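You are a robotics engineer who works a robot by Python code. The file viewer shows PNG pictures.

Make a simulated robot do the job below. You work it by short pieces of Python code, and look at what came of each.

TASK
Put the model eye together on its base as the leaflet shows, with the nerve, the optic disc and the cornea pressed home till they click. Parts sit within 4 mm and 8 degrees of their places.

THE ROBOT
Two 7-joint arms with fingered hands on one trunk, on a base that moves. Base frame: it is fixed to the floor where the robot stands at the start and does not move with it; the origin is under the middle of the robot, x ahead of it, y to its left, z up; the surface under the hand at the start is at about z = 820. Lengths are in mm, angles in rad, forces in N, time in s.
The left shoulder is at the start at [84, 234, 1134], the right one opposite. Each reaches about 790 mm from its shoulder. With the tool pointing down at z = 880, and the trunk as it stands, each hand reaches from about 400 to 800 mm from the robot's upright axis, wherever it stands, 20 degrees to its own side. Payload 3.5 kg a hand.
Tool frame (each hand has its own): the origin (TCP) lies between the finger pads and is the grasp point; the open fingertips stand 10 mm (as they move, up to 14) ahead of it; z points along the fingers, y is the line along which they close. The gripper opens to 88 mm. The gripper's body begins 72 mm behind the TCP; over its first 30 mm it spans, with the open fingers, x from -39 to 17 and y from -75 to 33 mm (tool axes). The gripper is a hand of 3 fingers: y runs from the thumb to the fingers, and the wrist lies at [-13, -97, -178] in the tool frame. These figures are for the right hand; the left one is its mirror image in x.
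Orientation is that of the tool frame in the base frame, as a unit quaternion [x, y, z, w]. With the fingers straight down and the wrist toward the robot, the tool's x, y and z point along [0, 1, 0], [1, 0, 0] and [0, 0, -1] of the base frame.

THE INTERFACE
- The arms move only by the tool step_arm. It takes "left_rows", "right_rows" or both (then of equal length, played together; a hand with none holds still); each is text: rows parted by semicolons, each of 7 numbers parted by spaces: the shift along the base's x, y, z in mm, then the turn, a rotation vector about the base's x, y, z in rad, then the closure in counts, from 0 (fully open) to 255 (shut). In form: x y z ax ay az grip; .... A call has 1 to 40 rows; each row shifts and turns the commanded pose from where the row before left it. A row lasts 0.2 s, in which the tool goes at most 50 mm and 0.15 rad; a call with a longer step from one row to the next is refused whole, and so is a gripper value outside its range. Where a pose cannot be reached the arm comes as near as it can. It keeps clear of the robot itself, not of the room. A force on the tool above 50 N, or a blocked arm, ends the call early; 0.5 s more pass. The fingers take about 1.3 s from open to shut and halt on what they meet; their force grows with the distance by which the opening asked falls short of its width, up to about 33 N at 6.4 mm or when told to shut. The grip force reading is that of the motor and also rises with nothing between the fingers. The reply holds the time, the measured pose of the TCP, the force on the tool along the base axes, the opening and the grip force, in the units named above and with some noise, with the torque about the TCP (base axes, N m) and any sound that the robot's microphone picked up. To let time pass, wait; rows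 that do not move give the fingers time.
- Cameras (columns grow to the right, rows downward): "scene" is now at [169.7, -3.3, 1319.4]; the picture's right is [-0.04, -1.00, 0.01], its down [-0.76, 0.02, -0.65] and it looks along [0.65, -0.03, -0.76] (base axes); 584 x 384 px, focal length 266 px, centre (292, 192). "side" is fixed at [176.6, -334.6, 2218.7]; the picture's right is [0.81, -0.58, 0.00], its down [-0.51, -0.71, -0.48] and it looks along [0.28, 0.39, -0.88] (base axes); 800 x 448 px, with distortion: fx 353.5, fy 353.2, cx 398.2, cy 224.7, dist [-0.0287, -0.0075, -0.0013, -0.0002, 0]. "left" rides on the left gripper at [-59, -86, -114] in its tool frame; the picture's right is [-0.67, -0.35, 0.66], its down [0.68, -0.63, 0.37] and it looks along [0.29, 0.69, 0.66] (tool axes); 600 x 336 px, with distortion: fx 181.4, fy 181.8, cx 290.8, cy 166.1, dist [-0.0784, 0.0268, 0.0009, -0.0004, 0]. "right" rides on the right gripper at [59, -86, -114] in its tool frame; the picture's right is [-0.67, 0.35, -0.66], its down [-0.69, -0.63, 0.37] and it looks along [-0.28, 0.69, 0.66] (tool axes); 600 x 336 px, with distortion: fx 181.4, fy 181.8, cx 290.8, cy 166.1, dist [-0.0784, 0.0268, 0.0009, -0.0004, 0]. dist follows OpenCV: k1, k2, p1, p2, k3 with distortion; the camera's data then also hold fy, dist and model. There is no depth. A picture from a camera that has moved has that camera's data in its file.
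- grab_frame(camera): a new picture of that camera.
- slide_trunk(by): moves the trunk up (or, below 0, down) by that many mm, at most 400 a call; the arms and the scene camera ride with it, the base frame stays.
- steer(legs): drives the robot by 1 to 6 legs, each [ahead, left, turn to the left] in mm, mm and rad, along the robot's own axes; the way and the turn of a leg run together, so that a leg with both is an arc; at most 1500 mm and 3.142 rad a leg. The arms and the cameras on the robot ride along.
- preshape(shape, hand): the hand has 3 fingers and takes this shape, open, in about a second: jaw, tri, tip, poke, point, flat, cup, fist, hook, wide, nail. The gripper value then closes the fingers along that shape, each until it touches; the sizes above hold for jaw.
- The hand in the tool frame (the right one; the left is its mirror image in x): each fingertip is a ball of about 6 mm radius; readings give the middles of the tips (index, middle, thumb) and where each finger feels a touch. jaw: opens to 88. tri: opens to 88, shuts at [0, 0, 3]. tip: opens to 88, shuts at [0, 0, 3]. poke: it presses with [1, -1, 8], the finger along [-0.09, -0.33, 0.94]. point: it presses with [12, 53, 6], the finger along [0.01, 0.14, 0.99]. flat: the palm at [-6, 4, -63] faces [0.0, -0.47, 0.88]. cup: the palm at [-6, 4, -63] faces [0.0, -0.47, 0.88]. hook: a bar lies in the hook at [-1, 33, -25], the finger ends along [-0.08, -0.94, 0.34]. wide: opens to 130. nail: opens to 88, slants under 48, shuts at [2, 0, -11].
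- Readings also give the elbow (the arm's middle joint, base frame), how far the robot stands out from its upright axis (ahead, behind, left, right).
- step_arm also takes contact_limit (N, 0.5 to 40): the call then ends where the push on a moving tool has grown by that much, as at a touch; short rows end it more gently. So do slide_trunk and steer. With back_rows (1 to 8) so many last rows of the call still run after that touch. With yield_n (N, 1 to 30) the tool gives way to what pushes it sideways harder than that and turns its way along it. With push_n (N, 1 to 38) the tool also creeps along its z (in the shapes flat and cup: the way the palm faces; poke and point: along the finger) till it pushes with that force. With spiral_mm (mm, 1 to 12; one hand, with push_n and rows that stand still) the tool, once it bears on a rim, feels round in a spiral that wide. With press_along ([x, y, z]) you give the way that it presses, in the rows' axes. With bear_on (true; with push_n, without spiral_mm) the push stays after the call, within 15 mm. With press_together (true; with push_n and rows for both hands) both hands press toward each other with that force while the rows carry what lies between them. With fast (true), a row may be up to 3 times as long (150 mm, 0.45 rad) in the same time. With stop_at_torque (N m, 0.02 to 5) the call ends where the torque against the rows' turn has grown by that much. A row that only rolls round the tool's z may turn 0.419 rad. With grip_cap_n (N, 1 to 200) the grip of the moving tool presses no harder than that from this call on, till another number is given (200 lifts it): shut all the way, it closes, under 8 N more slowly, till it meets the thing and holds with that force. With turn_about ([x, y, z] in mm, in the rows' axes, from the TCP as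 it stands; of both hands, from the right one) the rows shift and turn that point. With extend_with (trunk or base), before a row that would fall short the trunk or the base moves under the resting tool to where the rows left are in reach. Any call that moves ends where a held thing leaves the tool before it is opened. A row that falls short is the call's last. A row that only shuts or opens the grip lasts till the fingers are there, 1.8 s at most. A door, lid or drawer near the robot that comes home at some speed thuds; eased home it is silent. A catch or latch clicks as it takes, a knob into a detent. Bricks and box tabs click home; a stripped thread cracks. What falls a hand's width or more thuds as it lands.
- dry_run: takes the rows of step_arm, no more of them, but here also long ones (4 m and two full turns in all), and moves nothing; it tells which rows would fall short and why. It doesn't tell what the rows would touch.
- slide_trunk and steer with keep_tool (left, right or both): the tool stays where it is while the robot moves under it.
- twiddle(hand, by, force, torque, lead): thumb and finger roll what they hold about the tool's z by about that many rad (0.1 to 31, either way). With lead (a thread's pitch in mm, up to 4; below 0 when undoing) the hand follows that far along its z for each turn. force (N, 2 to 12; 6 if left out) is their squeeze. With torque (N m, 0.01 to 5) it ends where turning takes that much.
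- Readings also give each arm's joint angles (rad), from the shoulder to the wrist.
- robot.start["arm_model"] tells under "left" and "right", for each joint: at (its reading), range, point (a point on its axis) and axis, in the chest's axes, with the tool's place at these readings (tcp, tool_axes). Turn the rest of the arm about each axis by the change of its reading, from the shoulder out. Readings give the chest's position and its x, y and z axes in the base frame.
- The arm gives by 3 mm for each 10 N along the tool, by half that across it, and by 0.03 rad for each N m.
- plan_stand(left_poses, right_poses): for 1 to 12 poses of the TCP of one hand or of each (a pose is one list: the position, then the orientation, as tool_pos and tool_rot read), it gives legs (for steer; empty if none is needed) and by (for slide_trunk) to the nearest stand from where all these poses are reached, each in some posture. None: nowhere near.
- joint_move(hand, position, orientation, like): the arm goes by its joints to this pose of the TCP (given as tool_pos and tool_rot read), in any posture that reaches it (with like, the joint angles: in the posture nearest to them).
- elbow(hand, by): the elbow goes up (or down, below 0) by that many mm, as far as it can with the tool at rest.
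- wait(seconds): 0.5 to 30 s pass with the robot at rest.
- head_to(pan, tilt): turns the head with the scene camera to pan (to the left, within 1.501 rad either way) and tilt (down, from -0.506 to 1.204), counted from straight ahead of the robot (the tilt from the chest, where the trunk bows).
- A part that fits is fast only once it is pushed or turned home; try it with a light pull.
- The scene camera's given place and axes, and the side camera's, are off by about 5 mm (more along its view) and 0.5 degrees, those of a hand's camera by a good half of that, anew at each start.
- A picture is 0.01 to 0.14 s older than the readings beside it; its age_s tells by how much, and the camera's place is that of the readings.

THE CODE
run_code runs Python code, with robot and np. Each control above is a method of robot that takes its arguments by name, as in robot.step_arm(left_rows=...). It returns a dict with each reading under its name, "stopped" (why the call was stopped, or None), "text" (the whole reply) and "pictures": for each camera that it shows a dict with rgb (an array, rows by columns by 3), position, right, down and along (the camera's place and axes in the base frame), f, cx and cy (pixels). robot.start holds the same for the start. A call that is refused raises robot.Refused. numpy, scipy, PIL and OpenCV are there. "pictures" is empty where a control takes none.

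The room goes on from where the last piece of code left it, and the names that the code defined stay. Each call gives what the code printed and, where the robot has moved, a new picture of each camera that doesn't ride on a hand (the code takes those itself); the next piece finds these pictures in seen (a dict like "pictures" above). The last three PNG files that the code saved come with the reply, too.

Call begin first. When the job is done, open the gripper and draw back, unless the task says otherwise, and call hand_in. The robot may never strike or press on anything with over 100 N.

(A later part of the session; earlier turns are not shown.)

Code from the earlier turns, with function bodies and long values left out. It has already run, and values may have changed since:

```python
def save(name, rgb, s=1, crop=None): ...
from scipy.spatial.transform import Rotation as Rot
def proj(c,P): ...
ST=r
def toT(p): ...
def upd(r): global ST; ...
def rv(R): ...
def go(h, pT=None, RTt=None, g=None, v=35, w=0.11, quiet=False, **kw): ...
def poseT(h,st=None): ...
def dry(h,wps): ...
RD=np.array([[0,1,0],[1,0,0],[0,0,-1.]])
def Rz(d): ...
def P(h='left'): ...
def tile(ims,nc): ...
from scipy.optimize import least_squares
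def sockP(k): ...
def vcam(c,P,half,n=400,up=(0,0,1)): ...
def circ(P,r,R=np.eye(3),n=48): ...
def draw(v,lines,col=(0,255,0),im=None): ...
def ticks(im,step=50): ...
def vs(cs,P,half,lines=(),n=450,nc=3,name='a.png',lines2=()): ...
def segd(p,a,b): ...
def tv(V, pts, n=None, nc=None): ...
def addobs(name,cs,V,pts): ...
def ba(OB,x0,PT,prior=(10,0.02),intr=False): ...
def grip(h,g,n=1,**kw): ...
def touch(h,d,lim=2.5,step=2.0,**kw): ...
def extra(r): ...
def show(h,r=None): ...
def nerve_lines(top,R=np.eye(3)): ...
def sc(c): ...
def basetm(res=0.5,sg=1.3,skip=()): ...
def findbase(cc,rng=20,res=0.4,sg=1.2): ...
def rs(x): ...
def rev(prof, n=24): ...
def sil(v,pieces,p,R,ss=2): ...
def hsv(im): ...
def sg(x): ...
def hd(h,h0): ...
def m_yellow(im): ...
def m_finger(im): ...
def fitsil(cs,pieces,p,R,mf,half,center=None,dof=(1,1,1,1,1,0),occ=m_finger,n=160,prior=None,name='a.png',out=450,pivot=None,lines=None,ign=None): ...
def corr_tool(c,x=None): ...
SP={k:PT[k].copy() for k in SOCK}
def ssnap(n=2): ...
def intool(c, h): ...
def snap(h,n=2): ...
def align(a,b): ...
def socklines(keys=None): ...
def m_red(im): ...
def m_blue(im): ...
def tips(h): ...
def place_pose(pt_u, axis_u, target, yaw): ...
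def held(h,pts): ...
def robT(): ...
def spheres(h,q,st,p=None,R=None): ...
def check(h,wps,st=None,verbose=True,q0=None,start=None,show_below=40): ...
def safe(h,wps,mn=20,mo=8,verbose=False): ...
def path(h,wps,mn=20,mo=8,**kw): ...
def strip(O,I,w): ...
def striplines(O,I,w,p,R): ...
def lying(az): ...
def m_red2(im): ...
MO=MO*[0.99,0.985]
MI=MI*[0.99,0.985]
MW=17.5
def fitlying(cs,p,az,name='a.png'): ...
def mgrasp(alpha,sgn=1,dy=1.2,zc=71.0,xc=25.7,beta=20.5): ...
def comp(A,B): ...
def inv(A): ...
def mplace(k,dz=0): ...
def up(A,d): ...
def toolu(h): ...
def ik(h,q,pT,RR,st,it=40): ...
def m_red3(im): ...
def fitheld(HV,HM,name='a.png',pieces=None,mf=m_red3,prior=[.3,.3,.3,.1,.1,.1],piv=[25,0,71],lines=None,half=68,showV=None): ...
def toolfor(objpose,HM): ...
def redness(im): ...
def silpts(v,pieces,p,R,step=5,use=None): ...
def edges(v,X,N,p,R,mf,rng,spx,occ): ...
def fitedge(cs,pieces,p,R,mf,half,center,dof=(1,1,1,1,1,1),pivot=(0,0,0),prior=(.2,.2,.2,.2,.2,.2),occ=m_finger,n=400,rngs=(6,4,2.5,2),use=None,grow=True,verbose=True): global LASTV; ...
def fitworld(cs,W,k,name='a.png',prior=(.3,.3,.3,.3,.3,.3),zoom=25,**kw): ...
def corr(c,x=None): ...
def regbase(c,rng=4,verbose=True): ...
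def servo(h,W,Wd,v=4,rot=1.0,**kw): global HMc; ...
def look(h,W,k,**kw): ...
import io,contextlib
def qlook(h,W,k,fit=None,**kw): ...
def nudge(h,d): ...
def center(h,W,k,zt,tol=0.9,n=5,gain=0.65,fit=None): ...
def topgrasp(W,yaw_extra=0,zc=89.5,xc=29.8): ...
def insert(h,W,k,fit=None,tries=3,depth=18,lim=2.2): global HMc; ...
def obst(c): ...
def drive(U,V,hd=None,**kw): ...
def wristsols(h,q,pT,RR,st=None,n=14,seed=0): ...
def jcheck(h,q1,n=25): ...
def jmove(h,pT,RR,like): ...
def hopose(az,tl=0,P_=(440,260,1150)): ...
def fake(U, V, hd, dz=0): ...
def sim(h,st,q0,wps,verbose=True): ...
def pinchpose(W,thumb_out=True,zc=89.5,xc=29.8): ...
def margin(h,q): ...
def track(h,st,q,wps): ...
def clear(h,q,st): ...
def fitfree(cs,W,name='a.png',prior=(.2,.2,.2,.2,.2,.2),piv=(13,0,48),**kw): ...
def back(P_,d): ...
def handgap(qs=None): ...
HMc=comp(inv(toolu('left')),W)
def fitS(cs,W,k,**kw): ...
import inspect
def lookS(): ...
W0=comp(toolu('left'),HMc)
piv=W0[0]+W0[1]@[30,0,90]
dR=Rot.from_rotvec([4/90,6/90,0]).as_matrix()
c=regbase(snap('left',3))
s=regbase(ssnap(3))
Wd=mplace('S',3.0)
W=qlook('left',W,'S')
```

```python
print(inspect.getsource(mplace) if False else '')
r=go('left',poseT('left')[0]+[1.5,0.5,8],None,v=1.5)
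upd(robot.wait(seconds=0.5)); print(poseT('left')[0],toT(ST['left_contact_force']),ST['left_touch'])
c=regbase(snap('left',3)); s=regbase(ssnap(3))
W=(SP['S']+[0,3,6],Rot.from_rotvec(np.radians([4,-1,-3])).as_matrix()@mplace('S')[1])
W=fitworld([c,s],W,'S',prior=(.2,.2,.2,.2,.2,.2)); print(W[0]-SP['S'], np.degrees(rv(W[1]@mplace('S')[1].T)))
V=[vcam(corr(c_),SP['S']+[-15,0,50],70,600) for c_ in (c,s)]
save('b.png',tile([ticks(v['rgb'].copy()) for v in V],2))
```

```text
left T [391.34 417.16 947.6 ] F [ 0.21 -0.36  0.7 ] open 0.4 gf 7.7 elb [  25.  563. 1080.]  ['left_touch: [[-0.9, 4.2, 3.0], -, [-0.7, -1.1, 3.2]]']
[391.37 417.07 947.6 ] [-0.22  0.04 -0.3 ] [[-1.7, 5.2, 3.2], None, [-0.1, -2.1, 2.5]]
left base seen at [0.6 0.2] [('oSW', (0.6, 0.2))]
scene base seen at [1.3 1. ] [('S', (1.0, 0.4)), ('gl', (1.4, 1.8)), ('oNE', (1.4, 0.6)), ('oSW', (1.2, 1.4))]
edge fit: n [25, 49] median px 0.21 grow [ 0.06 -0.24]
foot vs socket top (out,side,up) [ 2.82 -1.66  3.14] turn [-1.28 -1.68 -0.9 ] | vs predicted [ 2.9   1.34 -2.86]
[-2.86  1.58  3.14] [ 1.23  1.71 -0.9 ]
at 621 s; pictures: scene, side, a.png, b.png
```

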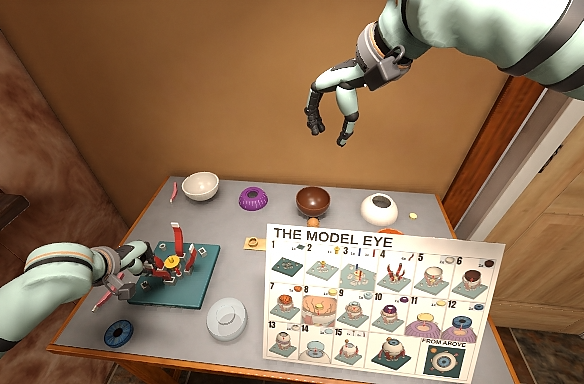

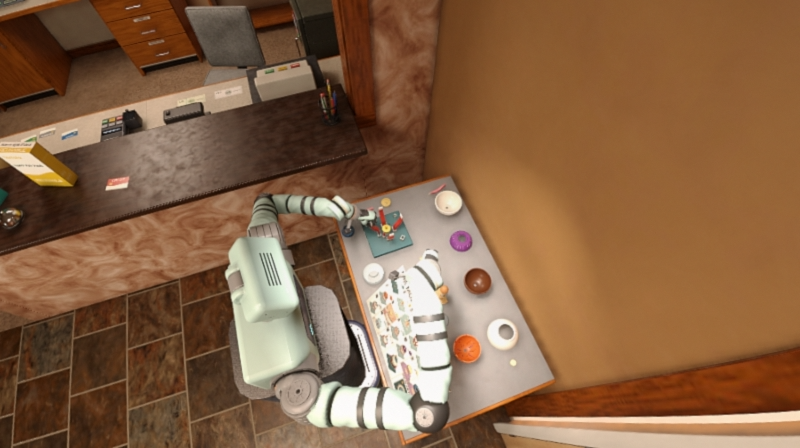

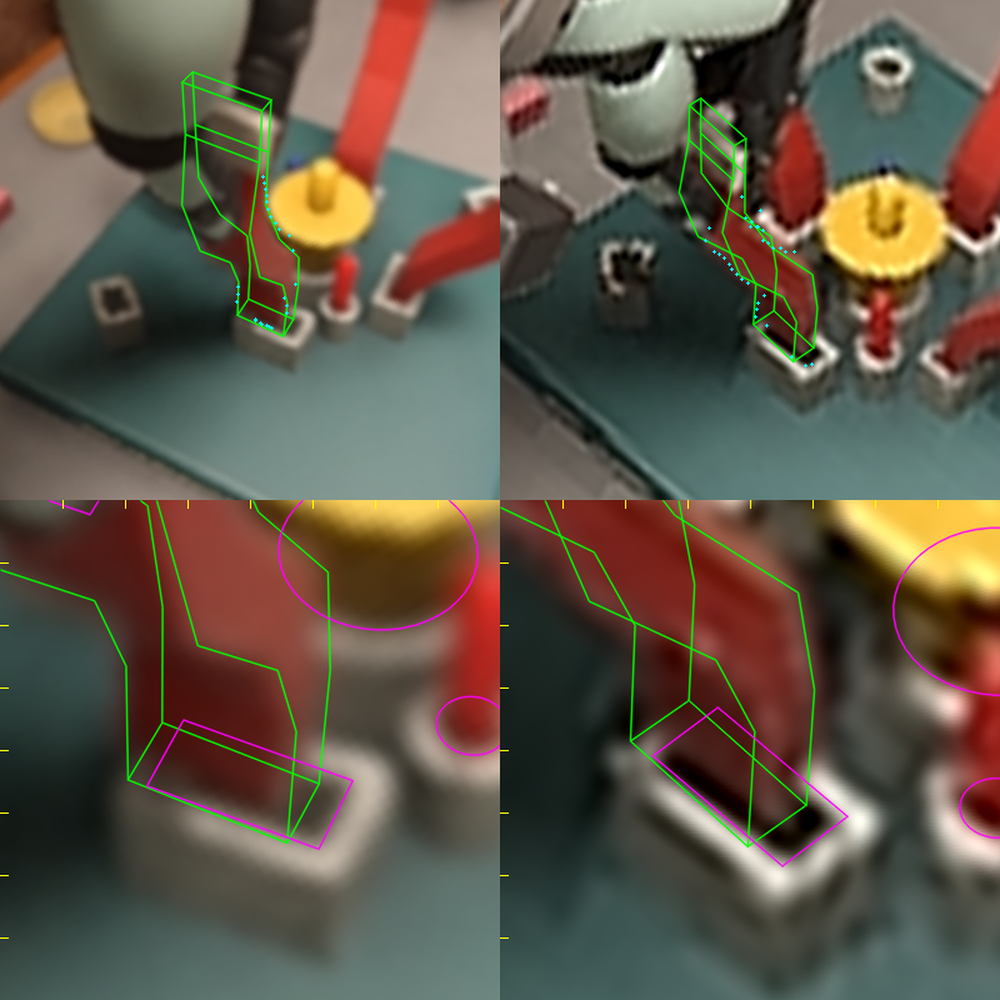

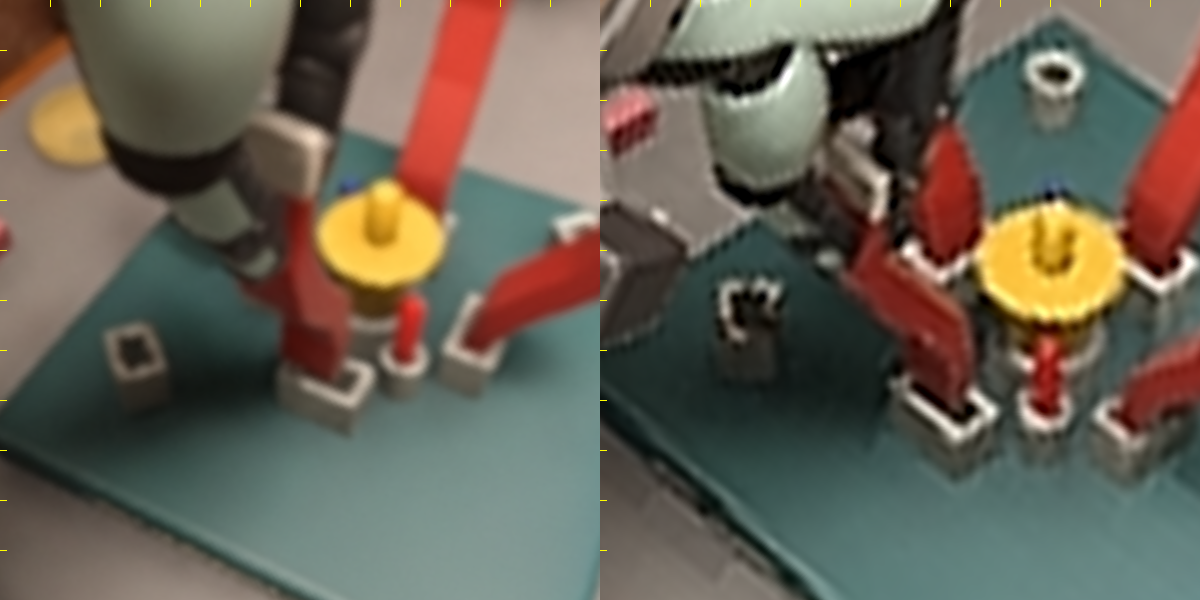

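```python
print(MO,MI,MW)
nudge('left',np.array([0,0,3.])); upd(robot.wait(seconds=0.5))
c=regbase(snap('left',4)); s=regbase(ssnap(4))
V=[vcam(corr(c_),SP['S']+[-15,0,55],62,800) for c_ in (c,s)]
save('b.png',tile([ticks(v['rgb'].copy()) for v in V],2)); print(poseT('left'))
```

```text
[[  3.96   0.  ]
 [  3.96  18.71]
 [  9.8   34.87]
 [ 26.63  57.62]
 [ 33.76  81.26]
 [ 30.89  99.98]
 [ 31.09 113.27]] [[ -3.96   0.  ]
 [ -3.96  18.71]
 [ -0.79  36.54]
 [ 16.14  61.76]
 [ 26.23  83.63]
 [ 26.93  99.78]
 [ 27.23 113.27]] 17.5
left base seen at [0.4 0.6] [('oSW', (0.4, 0.6))]
scene base seen at [1.1 0.8] [('S', (0.8, 0.6)), ('gl', (1.4, 1.8)), ('oNE', (1.4, 0.6)), ('oSW', (0.8, 1.0))]
(array([390.63, 417.79, 948.6 ]), array([[-0.02,  1.  ,  0.06],
       [ 1.  ,  0.02, -0.03],
       [-0.03,  0.06, -1.  ]]))
at 623 s; pictures: scene, side, b.png
```

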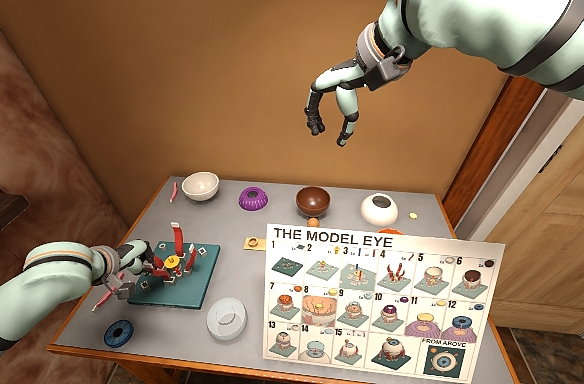

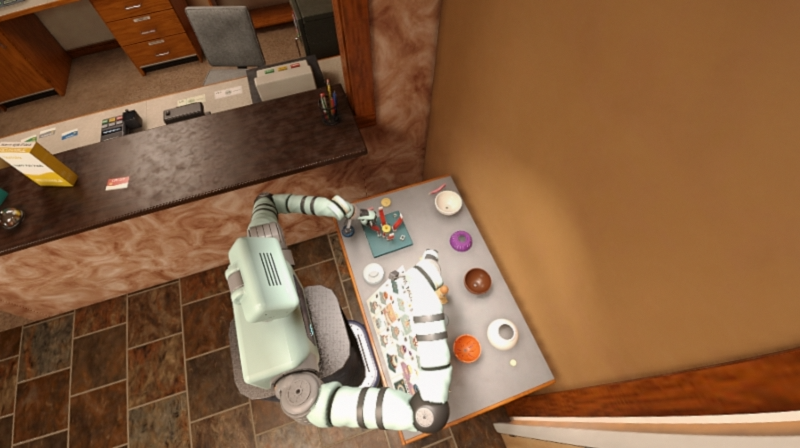

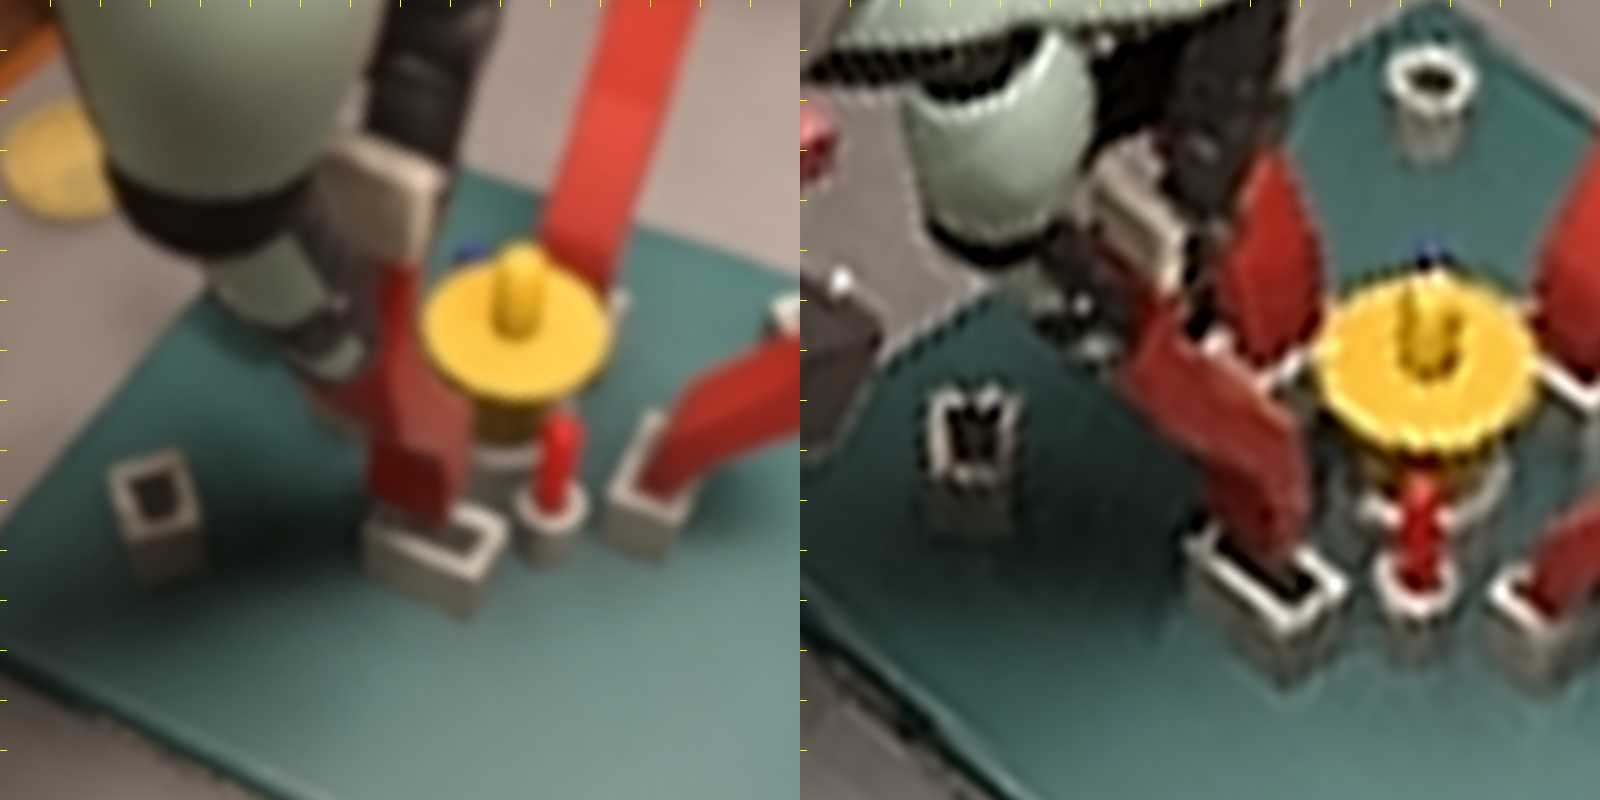

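```python
def fitpts(V,obs,W,pw=0.0):
    n=V[0]['rgb'].shape[0]
    def un(x): return W[0]+x[:3],Rot.from_rotvec(x[3:]).as_matrix()@W[1]
    def res(x):
        p,R=un(x); return np.r_[np.concatenate([proj(V[i],R@np.array(X,float)+p)-np.array(u,float)%n for i,X,u in obs]),pw*np.degrees(x[3:])]
    sol=least_squares(res,np.zeros(6),loss='soft_l1',f_scale=4); print('pt resid',np.round(np.linalg.norm(sol.fun[:-3].reshape(-1,2),axis=1)))
    return un(sol.x)
w=8.75
obs=[(0,(27.2,w,113.3),(443,172)),(0,(31.1,w,113.3),(422,192)),(0,(31.1,-w,113.3),(330,150)),(0,(27.2,-w,113.3),(352,135)),(0,(30.9,w,100),(402,266)),(0,(26.9,w,99.8),(420,258)),(0,(4,w,0),(440,527)),(0,(4,-w,0),(372,495)),(0,(4,w,18.7),(443,470)),
(1,(31.1,w,113.3),(1168,245)),(1,(27.2,w,113.3),(1185,228)),(1,(31.1,-w,113.3),(1098,182)),(1,(29,w,100),(1165,290)),(1,(4,w,0),(1280,565)),(1,(4,-w,0),(1215,520)),(1,(-4,w,0),(1305,540))]
W=fitpts(V,obs,W); print(W[0]-SP['S'], np.degrees(rv(W[1]@mplace('S')[1].T)))
L=striplines(MO,MI,MW,*W)
save('b.png',tile([ticks(draw(v,socklines(),(255,0,255),draw(v,L,im=v['rgb'].copy()))) for v in V],2))
W2=fitworld([c,s],W,'S',prior=(.5,.5,.5,.6,.6,.6)); print(W2[0]-SP['S'], np.degrees(rv(W2[1]@mplace('S')[1].T)))
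```

```text
pt resid [ 8.  6. 48. 55. 18.  9.  3.  9.  9.  5.  7. 13. 16.  4. 18.  8.]
[ 4.7   7.95 -0.8 ] [ 3.71 -1.48  2.  ]
edge fit: n [25, 46] median px 0.33 grow [-0.7  -0.36]
foot vs socket top (out,side,up) [-1.9  -6.78 -2.07] turn [-2.88 -1.36  1.66] | vs predicted [ 3.02  1.03 -1.27]
[ 1.71  6.83 -2.07] [2.84 1.44 1.66]
at 623 s; pictures: b.png, a.png
```

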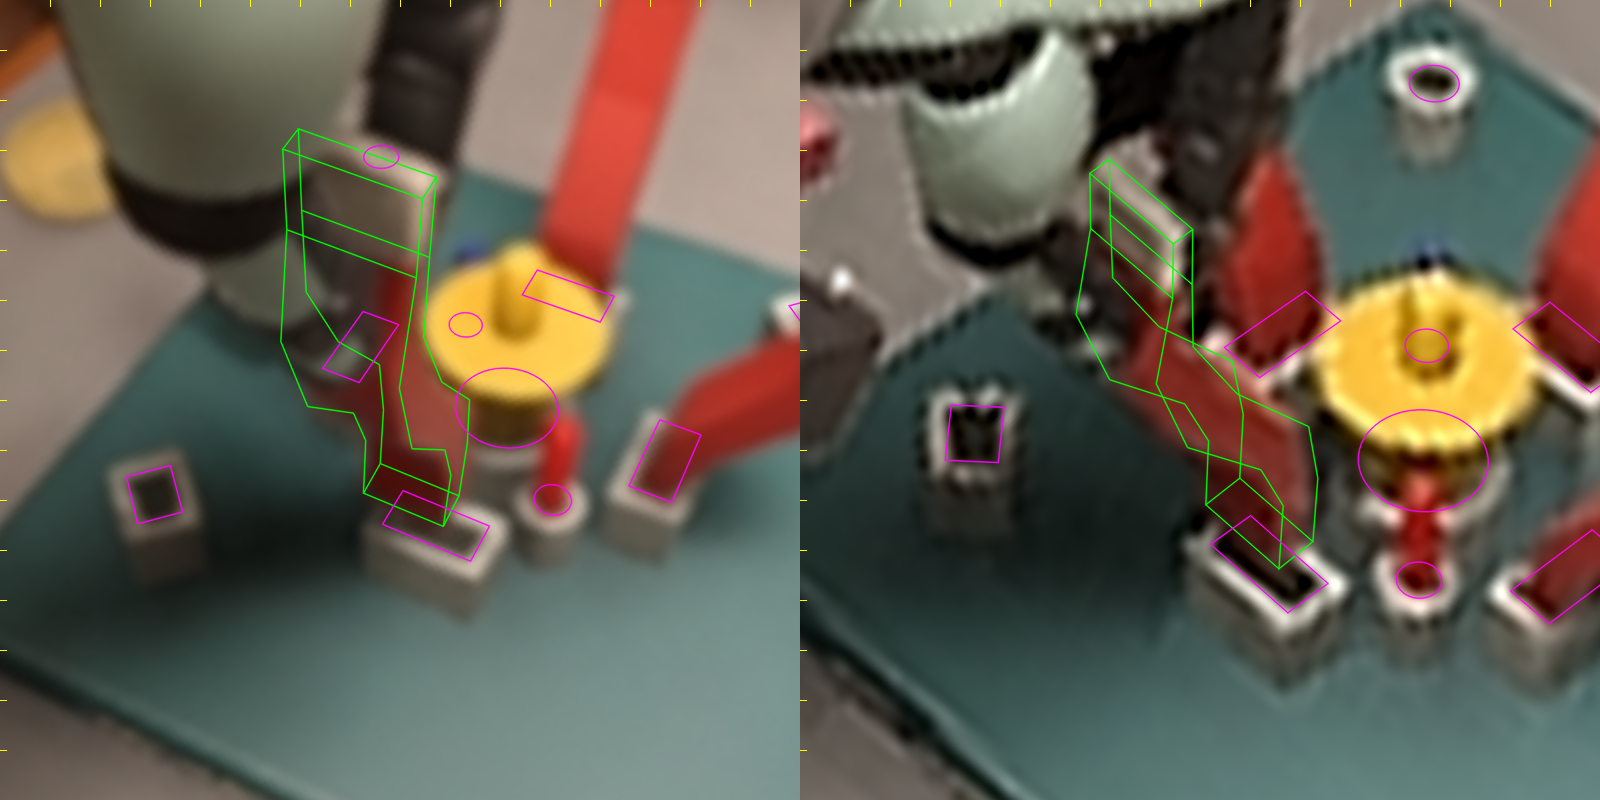

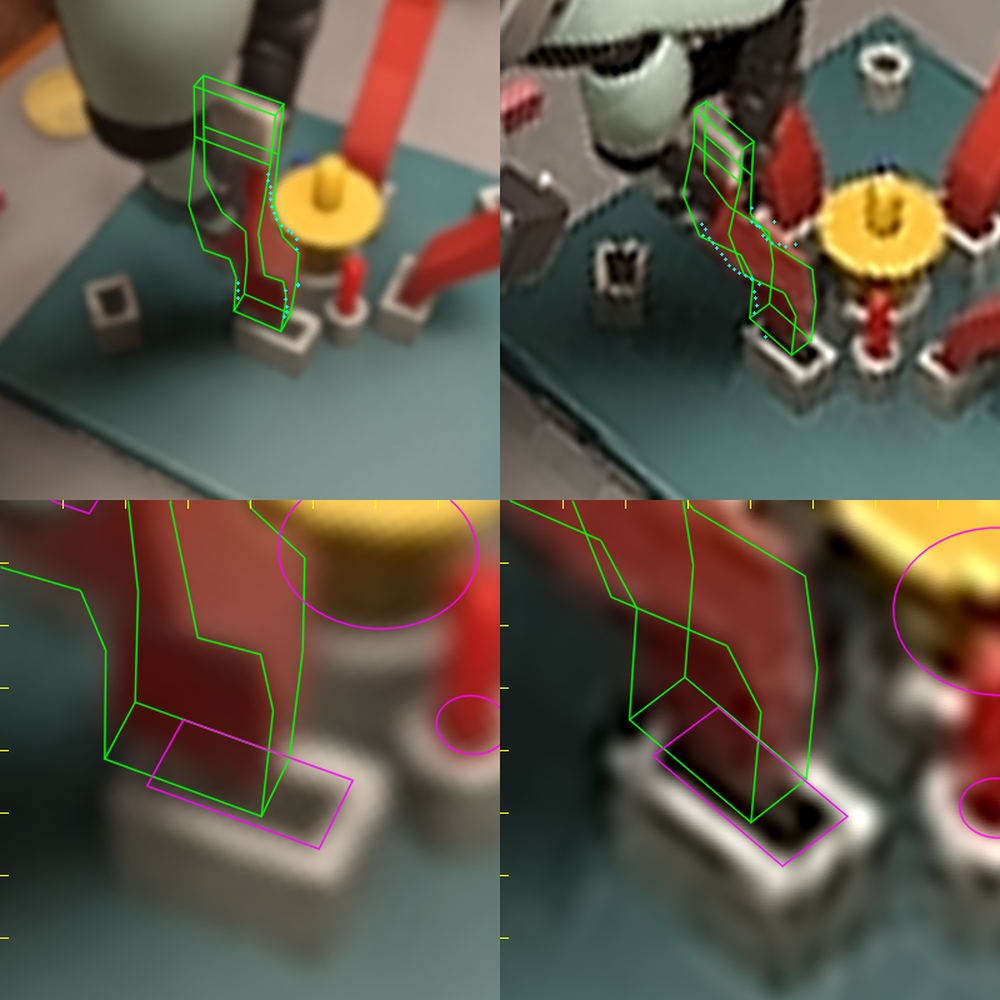

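```python
print(poseT('right'), ST['right_joints'] if 'right_joints' in ST else [k for k in ST.keys()])
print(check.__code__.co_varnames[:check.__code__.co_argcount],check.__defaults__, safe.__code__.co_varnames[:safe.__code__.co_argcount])
for P,yaw in [((500,220,1130),70),((520,250,1100),80),((540,260,1080),90),((480,230,1100),70),((560,270,1060),90),((560,300,1080),100)]:
    R=Rz(yaw)@RD
    cam=np.array(P)+R@[59,-86,-114]; al=R@[-0.28,0.69,0.66]; d=SP['S']+[0,0,40]-cam
    print(P,yaw,'cam',cam.round(),'ang',np.degrees(np.arccos(al@d/np.linalg.norm(d)/np.linalg.norm(al))).round(),'dist',np.linalg.norm(d).round())
    print(check('right',[(np.array([P[0],P[1],1250.]),R),(np.array(P,float),R)]))
    dry('right',[(np.array([P[0],P[1],1250.]),R),(np.array(P,float),R)])
```

```text
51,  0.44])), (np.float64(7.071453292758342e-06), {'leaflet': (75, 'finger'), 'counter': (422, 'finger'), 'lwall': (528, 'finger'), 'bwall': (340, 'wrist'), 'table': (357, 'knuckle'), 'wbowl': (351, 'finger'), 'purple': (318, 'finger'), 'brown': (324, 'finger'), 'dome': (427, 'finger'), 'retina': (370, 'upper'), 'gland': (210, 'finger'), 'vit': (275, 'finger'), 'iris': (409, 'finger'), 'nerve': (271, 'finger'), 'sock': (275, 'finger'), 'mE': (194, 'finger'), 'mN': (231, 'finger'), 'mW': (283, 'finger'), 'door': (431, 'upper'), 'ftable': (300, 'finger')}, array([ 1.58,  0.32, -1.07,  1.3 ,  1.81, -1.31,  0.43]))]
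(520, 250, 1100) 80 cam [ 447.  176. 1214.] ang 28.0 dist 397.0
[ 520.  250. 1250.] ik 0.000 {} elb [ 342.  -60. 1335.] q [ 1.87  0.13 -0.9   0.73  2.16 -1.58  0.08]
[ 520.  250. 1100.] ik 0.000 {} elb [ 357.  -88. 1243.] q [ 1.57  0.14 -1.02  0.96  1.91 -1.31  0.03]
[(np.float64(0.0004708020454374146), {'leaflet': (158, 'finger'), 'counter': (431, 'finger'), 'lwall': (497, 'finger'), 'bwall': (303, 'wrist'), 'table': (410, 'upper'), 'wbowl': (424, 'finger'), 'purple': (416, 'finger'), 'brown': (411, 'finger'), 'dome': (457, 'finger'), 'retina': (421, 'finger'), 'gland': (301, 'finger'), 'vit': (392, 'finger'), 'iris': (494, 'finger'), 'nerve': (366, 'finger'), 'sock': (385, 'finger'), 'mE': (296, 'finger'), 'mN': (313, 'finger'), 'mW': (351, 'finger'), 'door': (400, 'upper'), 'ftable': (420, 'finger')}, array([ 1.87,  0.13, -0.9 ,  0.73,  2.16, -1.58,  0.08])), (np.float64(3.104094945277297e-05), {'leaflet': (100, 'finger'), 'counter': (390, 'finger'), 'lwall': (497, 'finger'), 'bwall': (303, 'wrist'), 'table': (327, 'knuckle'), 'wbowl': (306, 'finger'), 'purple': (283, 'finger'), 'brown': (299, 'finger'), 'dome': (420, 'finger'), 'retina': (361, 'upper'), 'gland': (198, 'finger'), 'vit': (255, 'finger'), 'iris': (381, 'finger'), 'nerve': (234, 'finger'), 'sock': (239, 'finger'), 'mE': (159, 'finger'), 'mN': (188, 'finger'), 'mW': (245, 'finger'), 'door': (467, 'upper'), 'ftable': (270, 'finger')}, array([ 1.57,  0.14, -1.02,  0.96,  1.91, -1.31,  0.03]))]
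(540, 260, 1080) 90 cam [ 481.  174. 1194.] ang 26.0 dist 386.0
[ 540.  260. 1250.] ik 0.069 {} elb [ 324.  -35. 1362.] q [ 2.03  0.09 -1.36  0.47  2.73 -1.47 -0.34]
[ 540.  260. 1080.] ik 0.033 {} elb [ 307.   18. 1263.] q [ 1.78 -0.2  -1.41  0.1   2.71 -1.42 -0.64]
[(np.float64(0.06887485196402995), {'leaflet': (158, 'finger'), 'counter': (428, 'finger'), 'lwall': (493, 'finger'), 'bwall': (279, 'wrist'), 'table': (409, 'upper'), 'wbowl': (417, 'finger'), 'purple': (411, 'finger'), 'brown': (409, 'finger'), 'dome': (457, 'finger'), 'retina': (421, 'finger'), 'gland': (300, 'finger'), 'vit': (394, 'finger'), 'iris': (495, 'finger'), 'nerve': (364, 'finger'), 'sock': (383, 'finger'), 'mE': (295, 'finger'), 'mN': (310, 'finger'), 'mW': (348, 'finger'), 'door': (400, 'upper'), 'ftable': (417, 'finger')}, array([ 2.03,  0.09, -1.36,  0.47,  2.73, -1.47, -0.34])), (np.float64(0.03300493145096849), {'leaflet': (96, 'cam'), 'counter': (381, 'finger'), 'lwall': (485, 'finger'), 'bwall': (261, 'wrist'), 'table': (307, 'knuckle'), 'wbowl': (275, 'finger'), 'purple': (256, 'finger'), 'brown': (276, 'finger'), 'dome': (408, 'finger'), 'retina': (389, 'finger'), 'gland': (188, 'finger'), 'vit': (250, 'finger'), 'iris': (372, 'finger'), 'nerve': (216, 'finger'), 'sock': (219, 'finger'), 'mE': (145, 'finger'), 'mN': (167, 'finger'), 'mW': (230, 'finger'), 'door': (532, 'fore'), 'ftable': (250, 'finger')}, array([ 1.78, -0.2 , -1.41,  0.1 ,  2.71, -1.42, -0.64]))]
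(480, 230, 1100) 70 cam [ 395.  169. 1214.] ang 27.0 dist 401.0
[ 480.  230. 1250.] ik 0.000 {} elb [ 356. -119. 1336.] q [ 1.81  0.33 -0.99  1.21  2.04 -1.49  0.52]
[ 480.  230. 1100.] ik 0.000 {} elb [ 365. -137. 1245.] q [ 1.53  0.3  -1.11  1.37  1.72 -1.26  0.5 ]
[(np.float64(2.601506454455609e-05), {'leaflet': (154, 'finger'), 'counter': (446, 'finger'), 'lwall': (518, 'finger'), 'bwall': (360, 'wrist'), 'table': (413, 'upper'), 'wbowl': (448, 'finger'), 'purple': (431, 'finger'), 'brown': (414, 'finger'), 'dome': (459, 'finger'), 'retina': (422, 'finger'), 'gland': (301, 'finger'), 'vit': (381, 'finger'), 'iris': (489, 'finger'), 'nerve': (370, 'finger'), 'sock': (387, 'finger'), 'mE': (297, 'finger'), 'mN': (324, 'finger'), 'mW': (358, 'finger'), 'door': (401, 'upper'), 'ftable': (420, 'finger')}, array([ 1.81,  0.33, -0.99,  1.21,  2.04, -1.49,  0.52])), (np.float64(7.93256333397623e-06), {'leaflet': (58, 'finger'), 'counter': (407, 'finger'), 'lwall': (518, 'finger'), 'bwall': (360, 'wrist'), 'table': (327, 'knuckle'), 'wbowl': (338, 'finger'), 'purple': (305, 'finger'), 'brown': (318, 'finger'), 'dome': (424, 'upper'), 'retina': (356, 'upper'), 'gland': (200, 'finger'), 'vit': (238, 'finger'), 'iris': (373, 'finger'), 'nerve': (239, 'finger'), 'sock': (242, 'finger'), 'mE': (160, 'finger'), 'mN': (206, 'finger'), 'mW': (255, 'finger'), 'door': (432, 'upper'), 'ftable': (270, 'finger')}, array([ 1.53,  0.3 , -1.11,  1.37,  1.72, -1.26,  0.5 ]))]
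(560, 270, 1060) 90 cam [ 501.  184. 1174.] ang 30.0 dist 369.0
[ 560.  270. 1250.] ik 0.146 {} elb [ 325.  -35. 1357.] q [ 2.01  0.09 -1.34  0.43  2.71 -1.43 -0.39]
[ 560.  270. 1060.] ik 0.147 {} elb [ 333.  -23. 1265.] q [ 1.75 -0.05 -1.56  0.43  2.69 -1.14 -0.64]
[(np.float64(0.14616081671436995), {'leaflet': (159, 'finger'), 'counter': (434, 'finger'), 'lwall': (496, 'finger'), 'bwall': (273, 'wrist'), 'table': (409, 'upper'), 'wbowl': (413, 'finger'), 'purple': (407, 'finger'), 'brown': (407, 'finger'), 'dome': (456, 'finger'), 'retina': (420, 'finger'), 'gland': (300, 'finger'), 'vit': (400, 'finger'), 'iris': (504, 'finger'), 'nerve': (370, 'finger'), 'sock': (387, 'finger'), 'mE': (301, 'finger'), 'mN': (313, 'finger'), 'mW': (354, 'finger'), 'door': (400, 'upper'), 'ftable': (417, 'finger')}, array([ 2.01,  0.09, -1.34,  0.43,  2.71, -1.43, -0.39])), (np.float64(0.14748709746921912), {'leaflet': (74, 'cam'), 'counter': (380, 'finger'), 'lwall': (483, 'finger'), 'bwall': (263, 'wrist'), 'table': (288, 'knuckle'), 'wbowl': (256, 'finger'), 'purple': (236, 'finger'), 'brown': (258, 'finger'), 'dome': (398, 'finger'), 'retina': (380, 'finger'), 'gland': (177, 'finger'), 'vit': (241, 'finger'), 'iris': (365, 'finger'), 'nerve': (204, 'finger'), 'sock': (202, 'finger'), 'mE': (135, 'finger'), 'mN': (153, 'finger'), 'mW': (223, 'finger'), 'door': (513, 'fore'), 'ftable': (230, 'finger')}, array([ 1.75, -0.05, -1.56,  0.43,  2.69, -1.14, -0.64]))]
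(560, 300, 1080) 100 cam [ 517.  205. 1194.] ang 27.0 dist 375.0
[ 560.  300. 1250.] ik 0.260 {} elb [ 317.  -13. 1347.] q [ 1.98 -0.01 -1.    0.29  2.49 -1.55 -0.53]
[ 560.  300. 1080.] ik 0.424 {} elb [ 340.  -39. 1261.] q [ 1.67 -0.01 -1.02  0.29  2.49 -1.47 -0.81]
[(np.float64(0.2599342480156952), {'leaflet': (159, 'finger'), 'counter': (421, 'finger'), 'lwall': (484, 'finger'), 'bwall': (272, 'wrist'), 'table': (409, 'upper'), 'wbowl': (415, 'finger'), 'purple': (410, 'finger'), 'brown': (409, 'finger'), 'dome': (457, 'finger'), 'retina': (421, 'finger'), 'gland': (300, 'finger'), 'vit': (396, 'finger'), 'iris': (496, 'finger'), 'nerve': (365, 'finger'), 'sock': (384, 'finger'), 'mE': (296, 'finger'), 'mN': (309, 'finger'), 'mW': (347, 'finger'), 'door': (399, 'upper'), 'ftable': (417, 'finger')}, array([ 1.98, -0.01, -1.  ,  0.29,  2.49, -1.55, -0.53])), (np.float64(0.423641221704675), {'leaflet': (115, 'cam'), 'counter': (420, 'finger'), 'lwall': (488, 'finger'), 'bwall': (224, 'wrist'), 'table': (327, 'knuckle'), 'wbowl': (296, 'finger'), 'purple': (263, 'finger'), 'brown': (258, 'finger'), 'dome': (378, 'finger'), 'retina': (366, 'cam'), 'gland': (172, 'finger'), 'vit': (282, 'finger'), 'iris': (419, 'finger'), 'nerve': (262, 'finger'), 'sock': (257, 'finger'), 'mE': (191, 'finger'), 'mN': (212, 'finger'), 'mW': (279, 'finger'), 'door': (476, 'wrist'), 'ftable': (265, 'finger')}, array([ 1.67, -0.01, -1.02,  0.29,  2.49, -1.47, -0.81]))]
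at 623 s; pictures: scene, side
```

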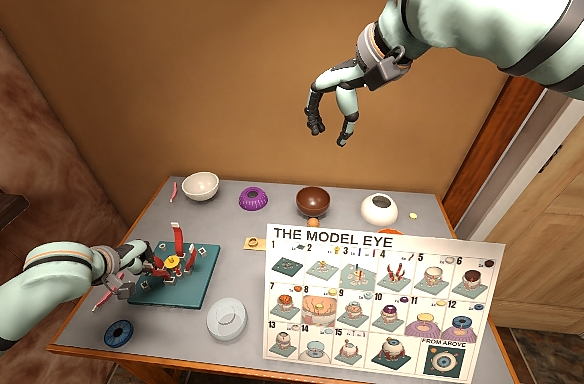

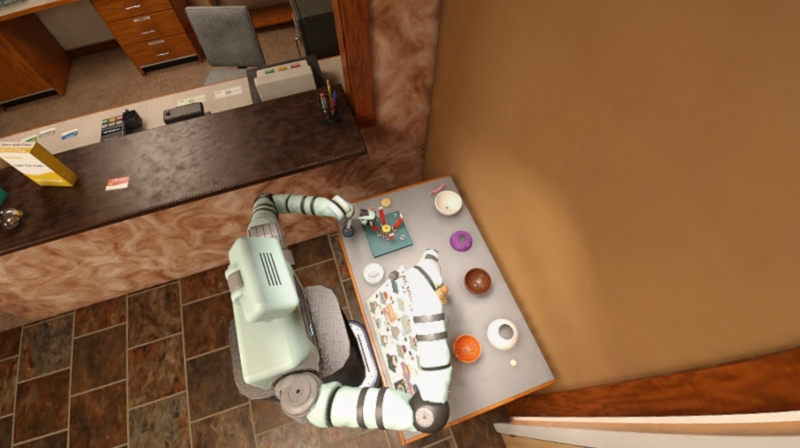

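```python
R=Rz(78)@RD
r=path('right',[(np.array([510,220,1230.]),Rz(70)@RD),(np.array([515,255,1080.]),R)],mn=40)
upd(robot.wait(seconds=0.5))
c=regbase(snap('left',3)); s=regbase(ssnap(3)); rc=regbase(snap('right',4),rng=6)
V=[vcam(corr(c_),SP['S']+[-15,0,55],65,600) for c_ in (c,s,rc)]
L=striplines(MO,MI,MW,*W2)
save('b.png',tile([ticks(v['rgb'].copy()) for v in V]+[ticks(draw(v,socklines(),(255,0,255),draw(v,L,im=v['rgb'].copy()))) for v in V],3))
```

```text
right T [ 516.98  259.11 1078.6 ] F [0.39 0.43 0.2 ] open 32.6 gf 0.1 elb [ 354.  -86. 1227.]  ['left_touch: [[-1.0, 4.7, 3.0], -, [-0.5, -2.2, 2.1]]']
left base seen at [0.4 0.2] [('oSW', (0.4, 0.2))]
scene base seen at [1.  0.7] [('S', (0.8, 0.6)), ('gl', (1.4, 1.4)), ('oNE', (1.2, 0.6)), ('oSW', (0.8, 0.8))]
right base seen at [0.3 0. ] [('gl', (0.2, 0.2)), ('oNE', (0.4, -0.2))]
at 627 s; pictures: scene, side, b.png
```

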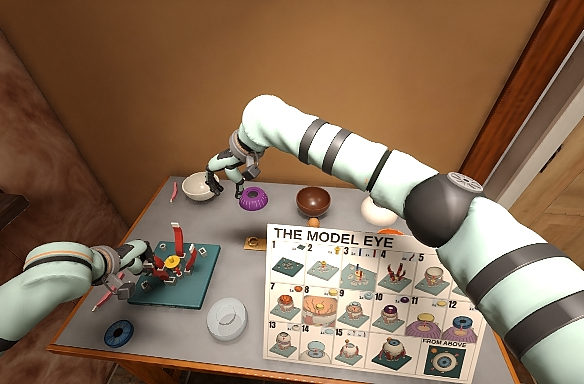

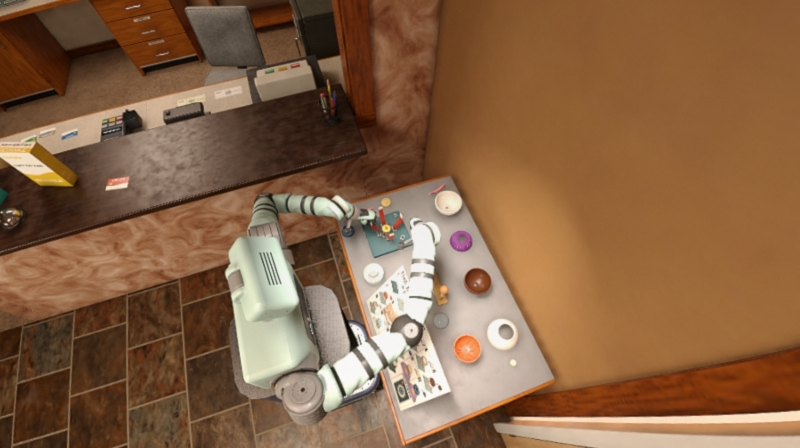

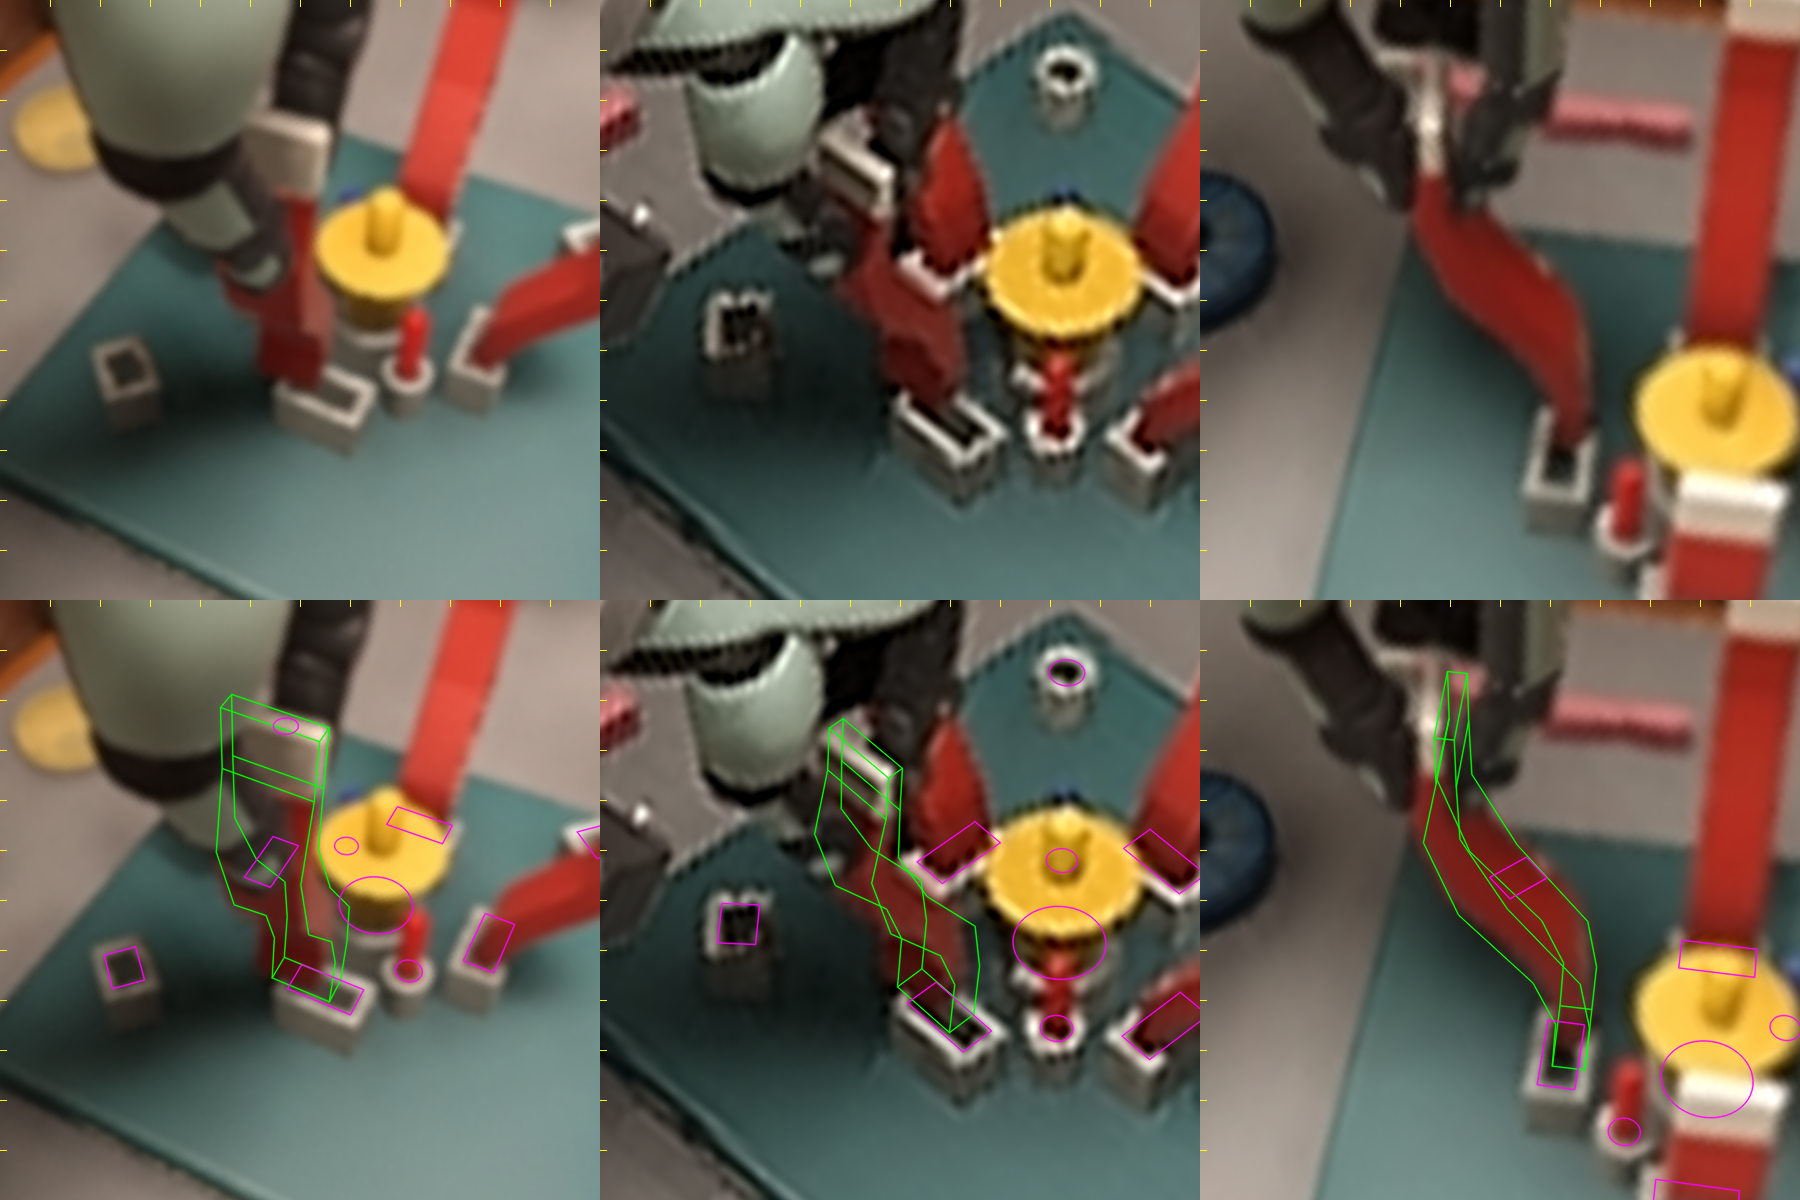

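```python
obs=[(0,(27.2,w,113.3),(331,130)),(0,(31.1,w,113.3),(317,145)),(0,(30.9,w,100),(298,198)),(0,(4,w,0),(318,388)),(0,(4,-w,0),(258,365)),
(1,(31.1,w,113.3),(880,185)),(1,(27.2,w,113.3),(893,172)),(1,(31.1,-w,113.3),(825,142)),(1,(29,w,100),(875,218)),(1,(4,w,0),(935,405)),(1,(4,-w,0),(888,365)),
(2,(29,w,113.3),(1430,125)),(2,(29,w,100),(1431,172)),(2,(29,-w,113.3),(1432,60)),(2,(0,w,0),(1570,445))]
W=fitpts(V,obs,W2); print(W[0]-SP['S'], np.degrees(rv(W[1]@mplace('S')[1].T)))
W=fitworld([c,s,rc],W,'S',prior=(.3,.3,.3,.3,.3,.3)); print(W[0]-SP['S'], np.degrees(rv(W[1]@mplace('S')[1].T)))
print('pinch in muscle',comp(inv(W),(poseT('left')[0]+poseT('left')[1]@[-0.7,1.2,2.6],np.eye(3)))[0])
```

```text
pt resid [ 4.  1. 13.  2.  2.  3.  1. 14.  8.  7.  3.  9.  5.  3.  2.]
[ 1.52 10.87  2.47] [ 5.29 -0.53  2.95]
edge fit: n [29, 49, 56] median px 0.23 grow [-0.1  -0.24 -0.28]
foot vs socket top (out,side,up) [ -0.33 -11.86  -1.33] turn [-4.99 -1.48  5.2 ] | vs predicted [ 1.49 -1.04 -3.8 ]
[-0.   11.87 -1.33] [4.95 1.62 5.2 ]
pinch in muscle [30.13  0.53 86.18]
at 627 s; pictures: a.png
```

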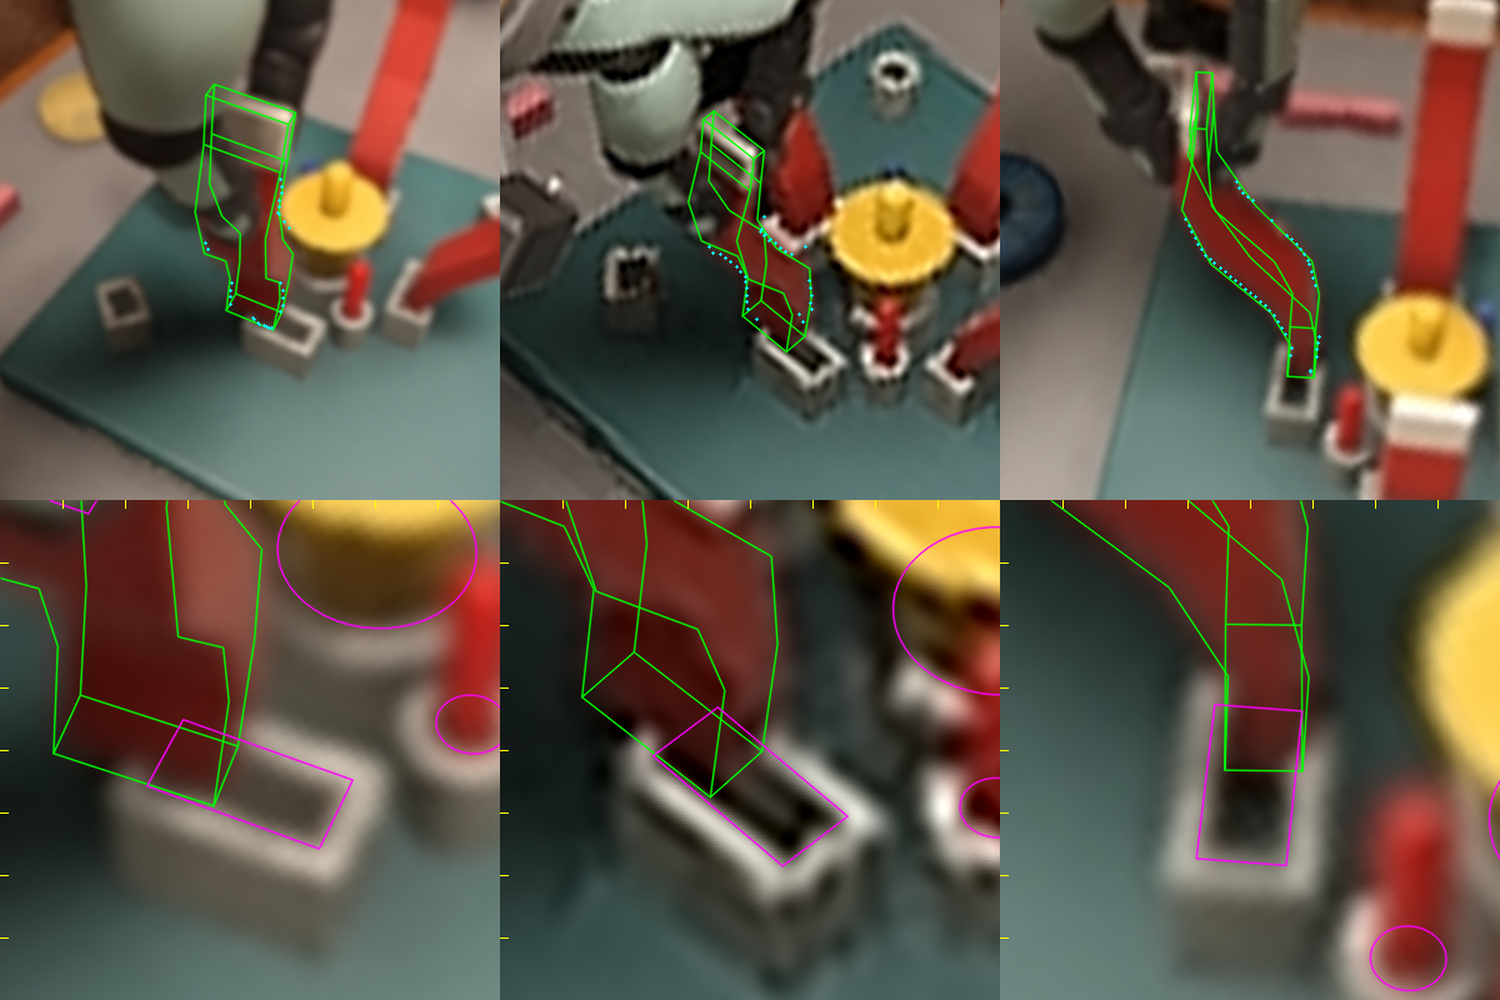

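```python
def look3(W,k='S',prior=(.3,.3,.6,.3,.3,.3)):
    with contextlib.redirect_stdout(io.StringIO()):
        c=regbase(snap('left',1)); s=regbase(ssnap(1)); rc=regbase(snap('right',1),rng=5)
        W=fitworld([c,s,rc],W,k,prior=prior)
    print('  foot',(W[0]-SP[k]),'rot',np.degrees(rv(W[1]@mplace(k)[1].T)),'tool',poseT('left')[0],'F',toT(ST['left_contact_force']))
    return W
W=(SP['S']+[0.7,11.5,1.0],W[1])
nudge('left',np.array([0,0,3.5])); W=up(W,3.5)
Wd=(SP['S']+[0,0,4.0],Rz(-3.5)@W[1])
W=servo('left',W,Wd,v=2)
upd(robot.wait(seconds=0.5))
W=look3(W)
```

```text
left T [389.6  407.48 953.3 ] F [ 0.25 -0.14 -0.7 ] open 2.3 gf 7.2 elb [  29.  564. 1084.]  ['left_touch: [[-1.0, 5.1, 2.4], -, [-0.4, -3.0, 2.1]]']
  foot [ 0.77 -7.86  5.58] rot [  3.58   0.01 -10.38] tool [389.51 407.45 953.3 ] F [-0.93  0.67 -0.2 ]
at 629 s; pictures: scene, side, a.png
```

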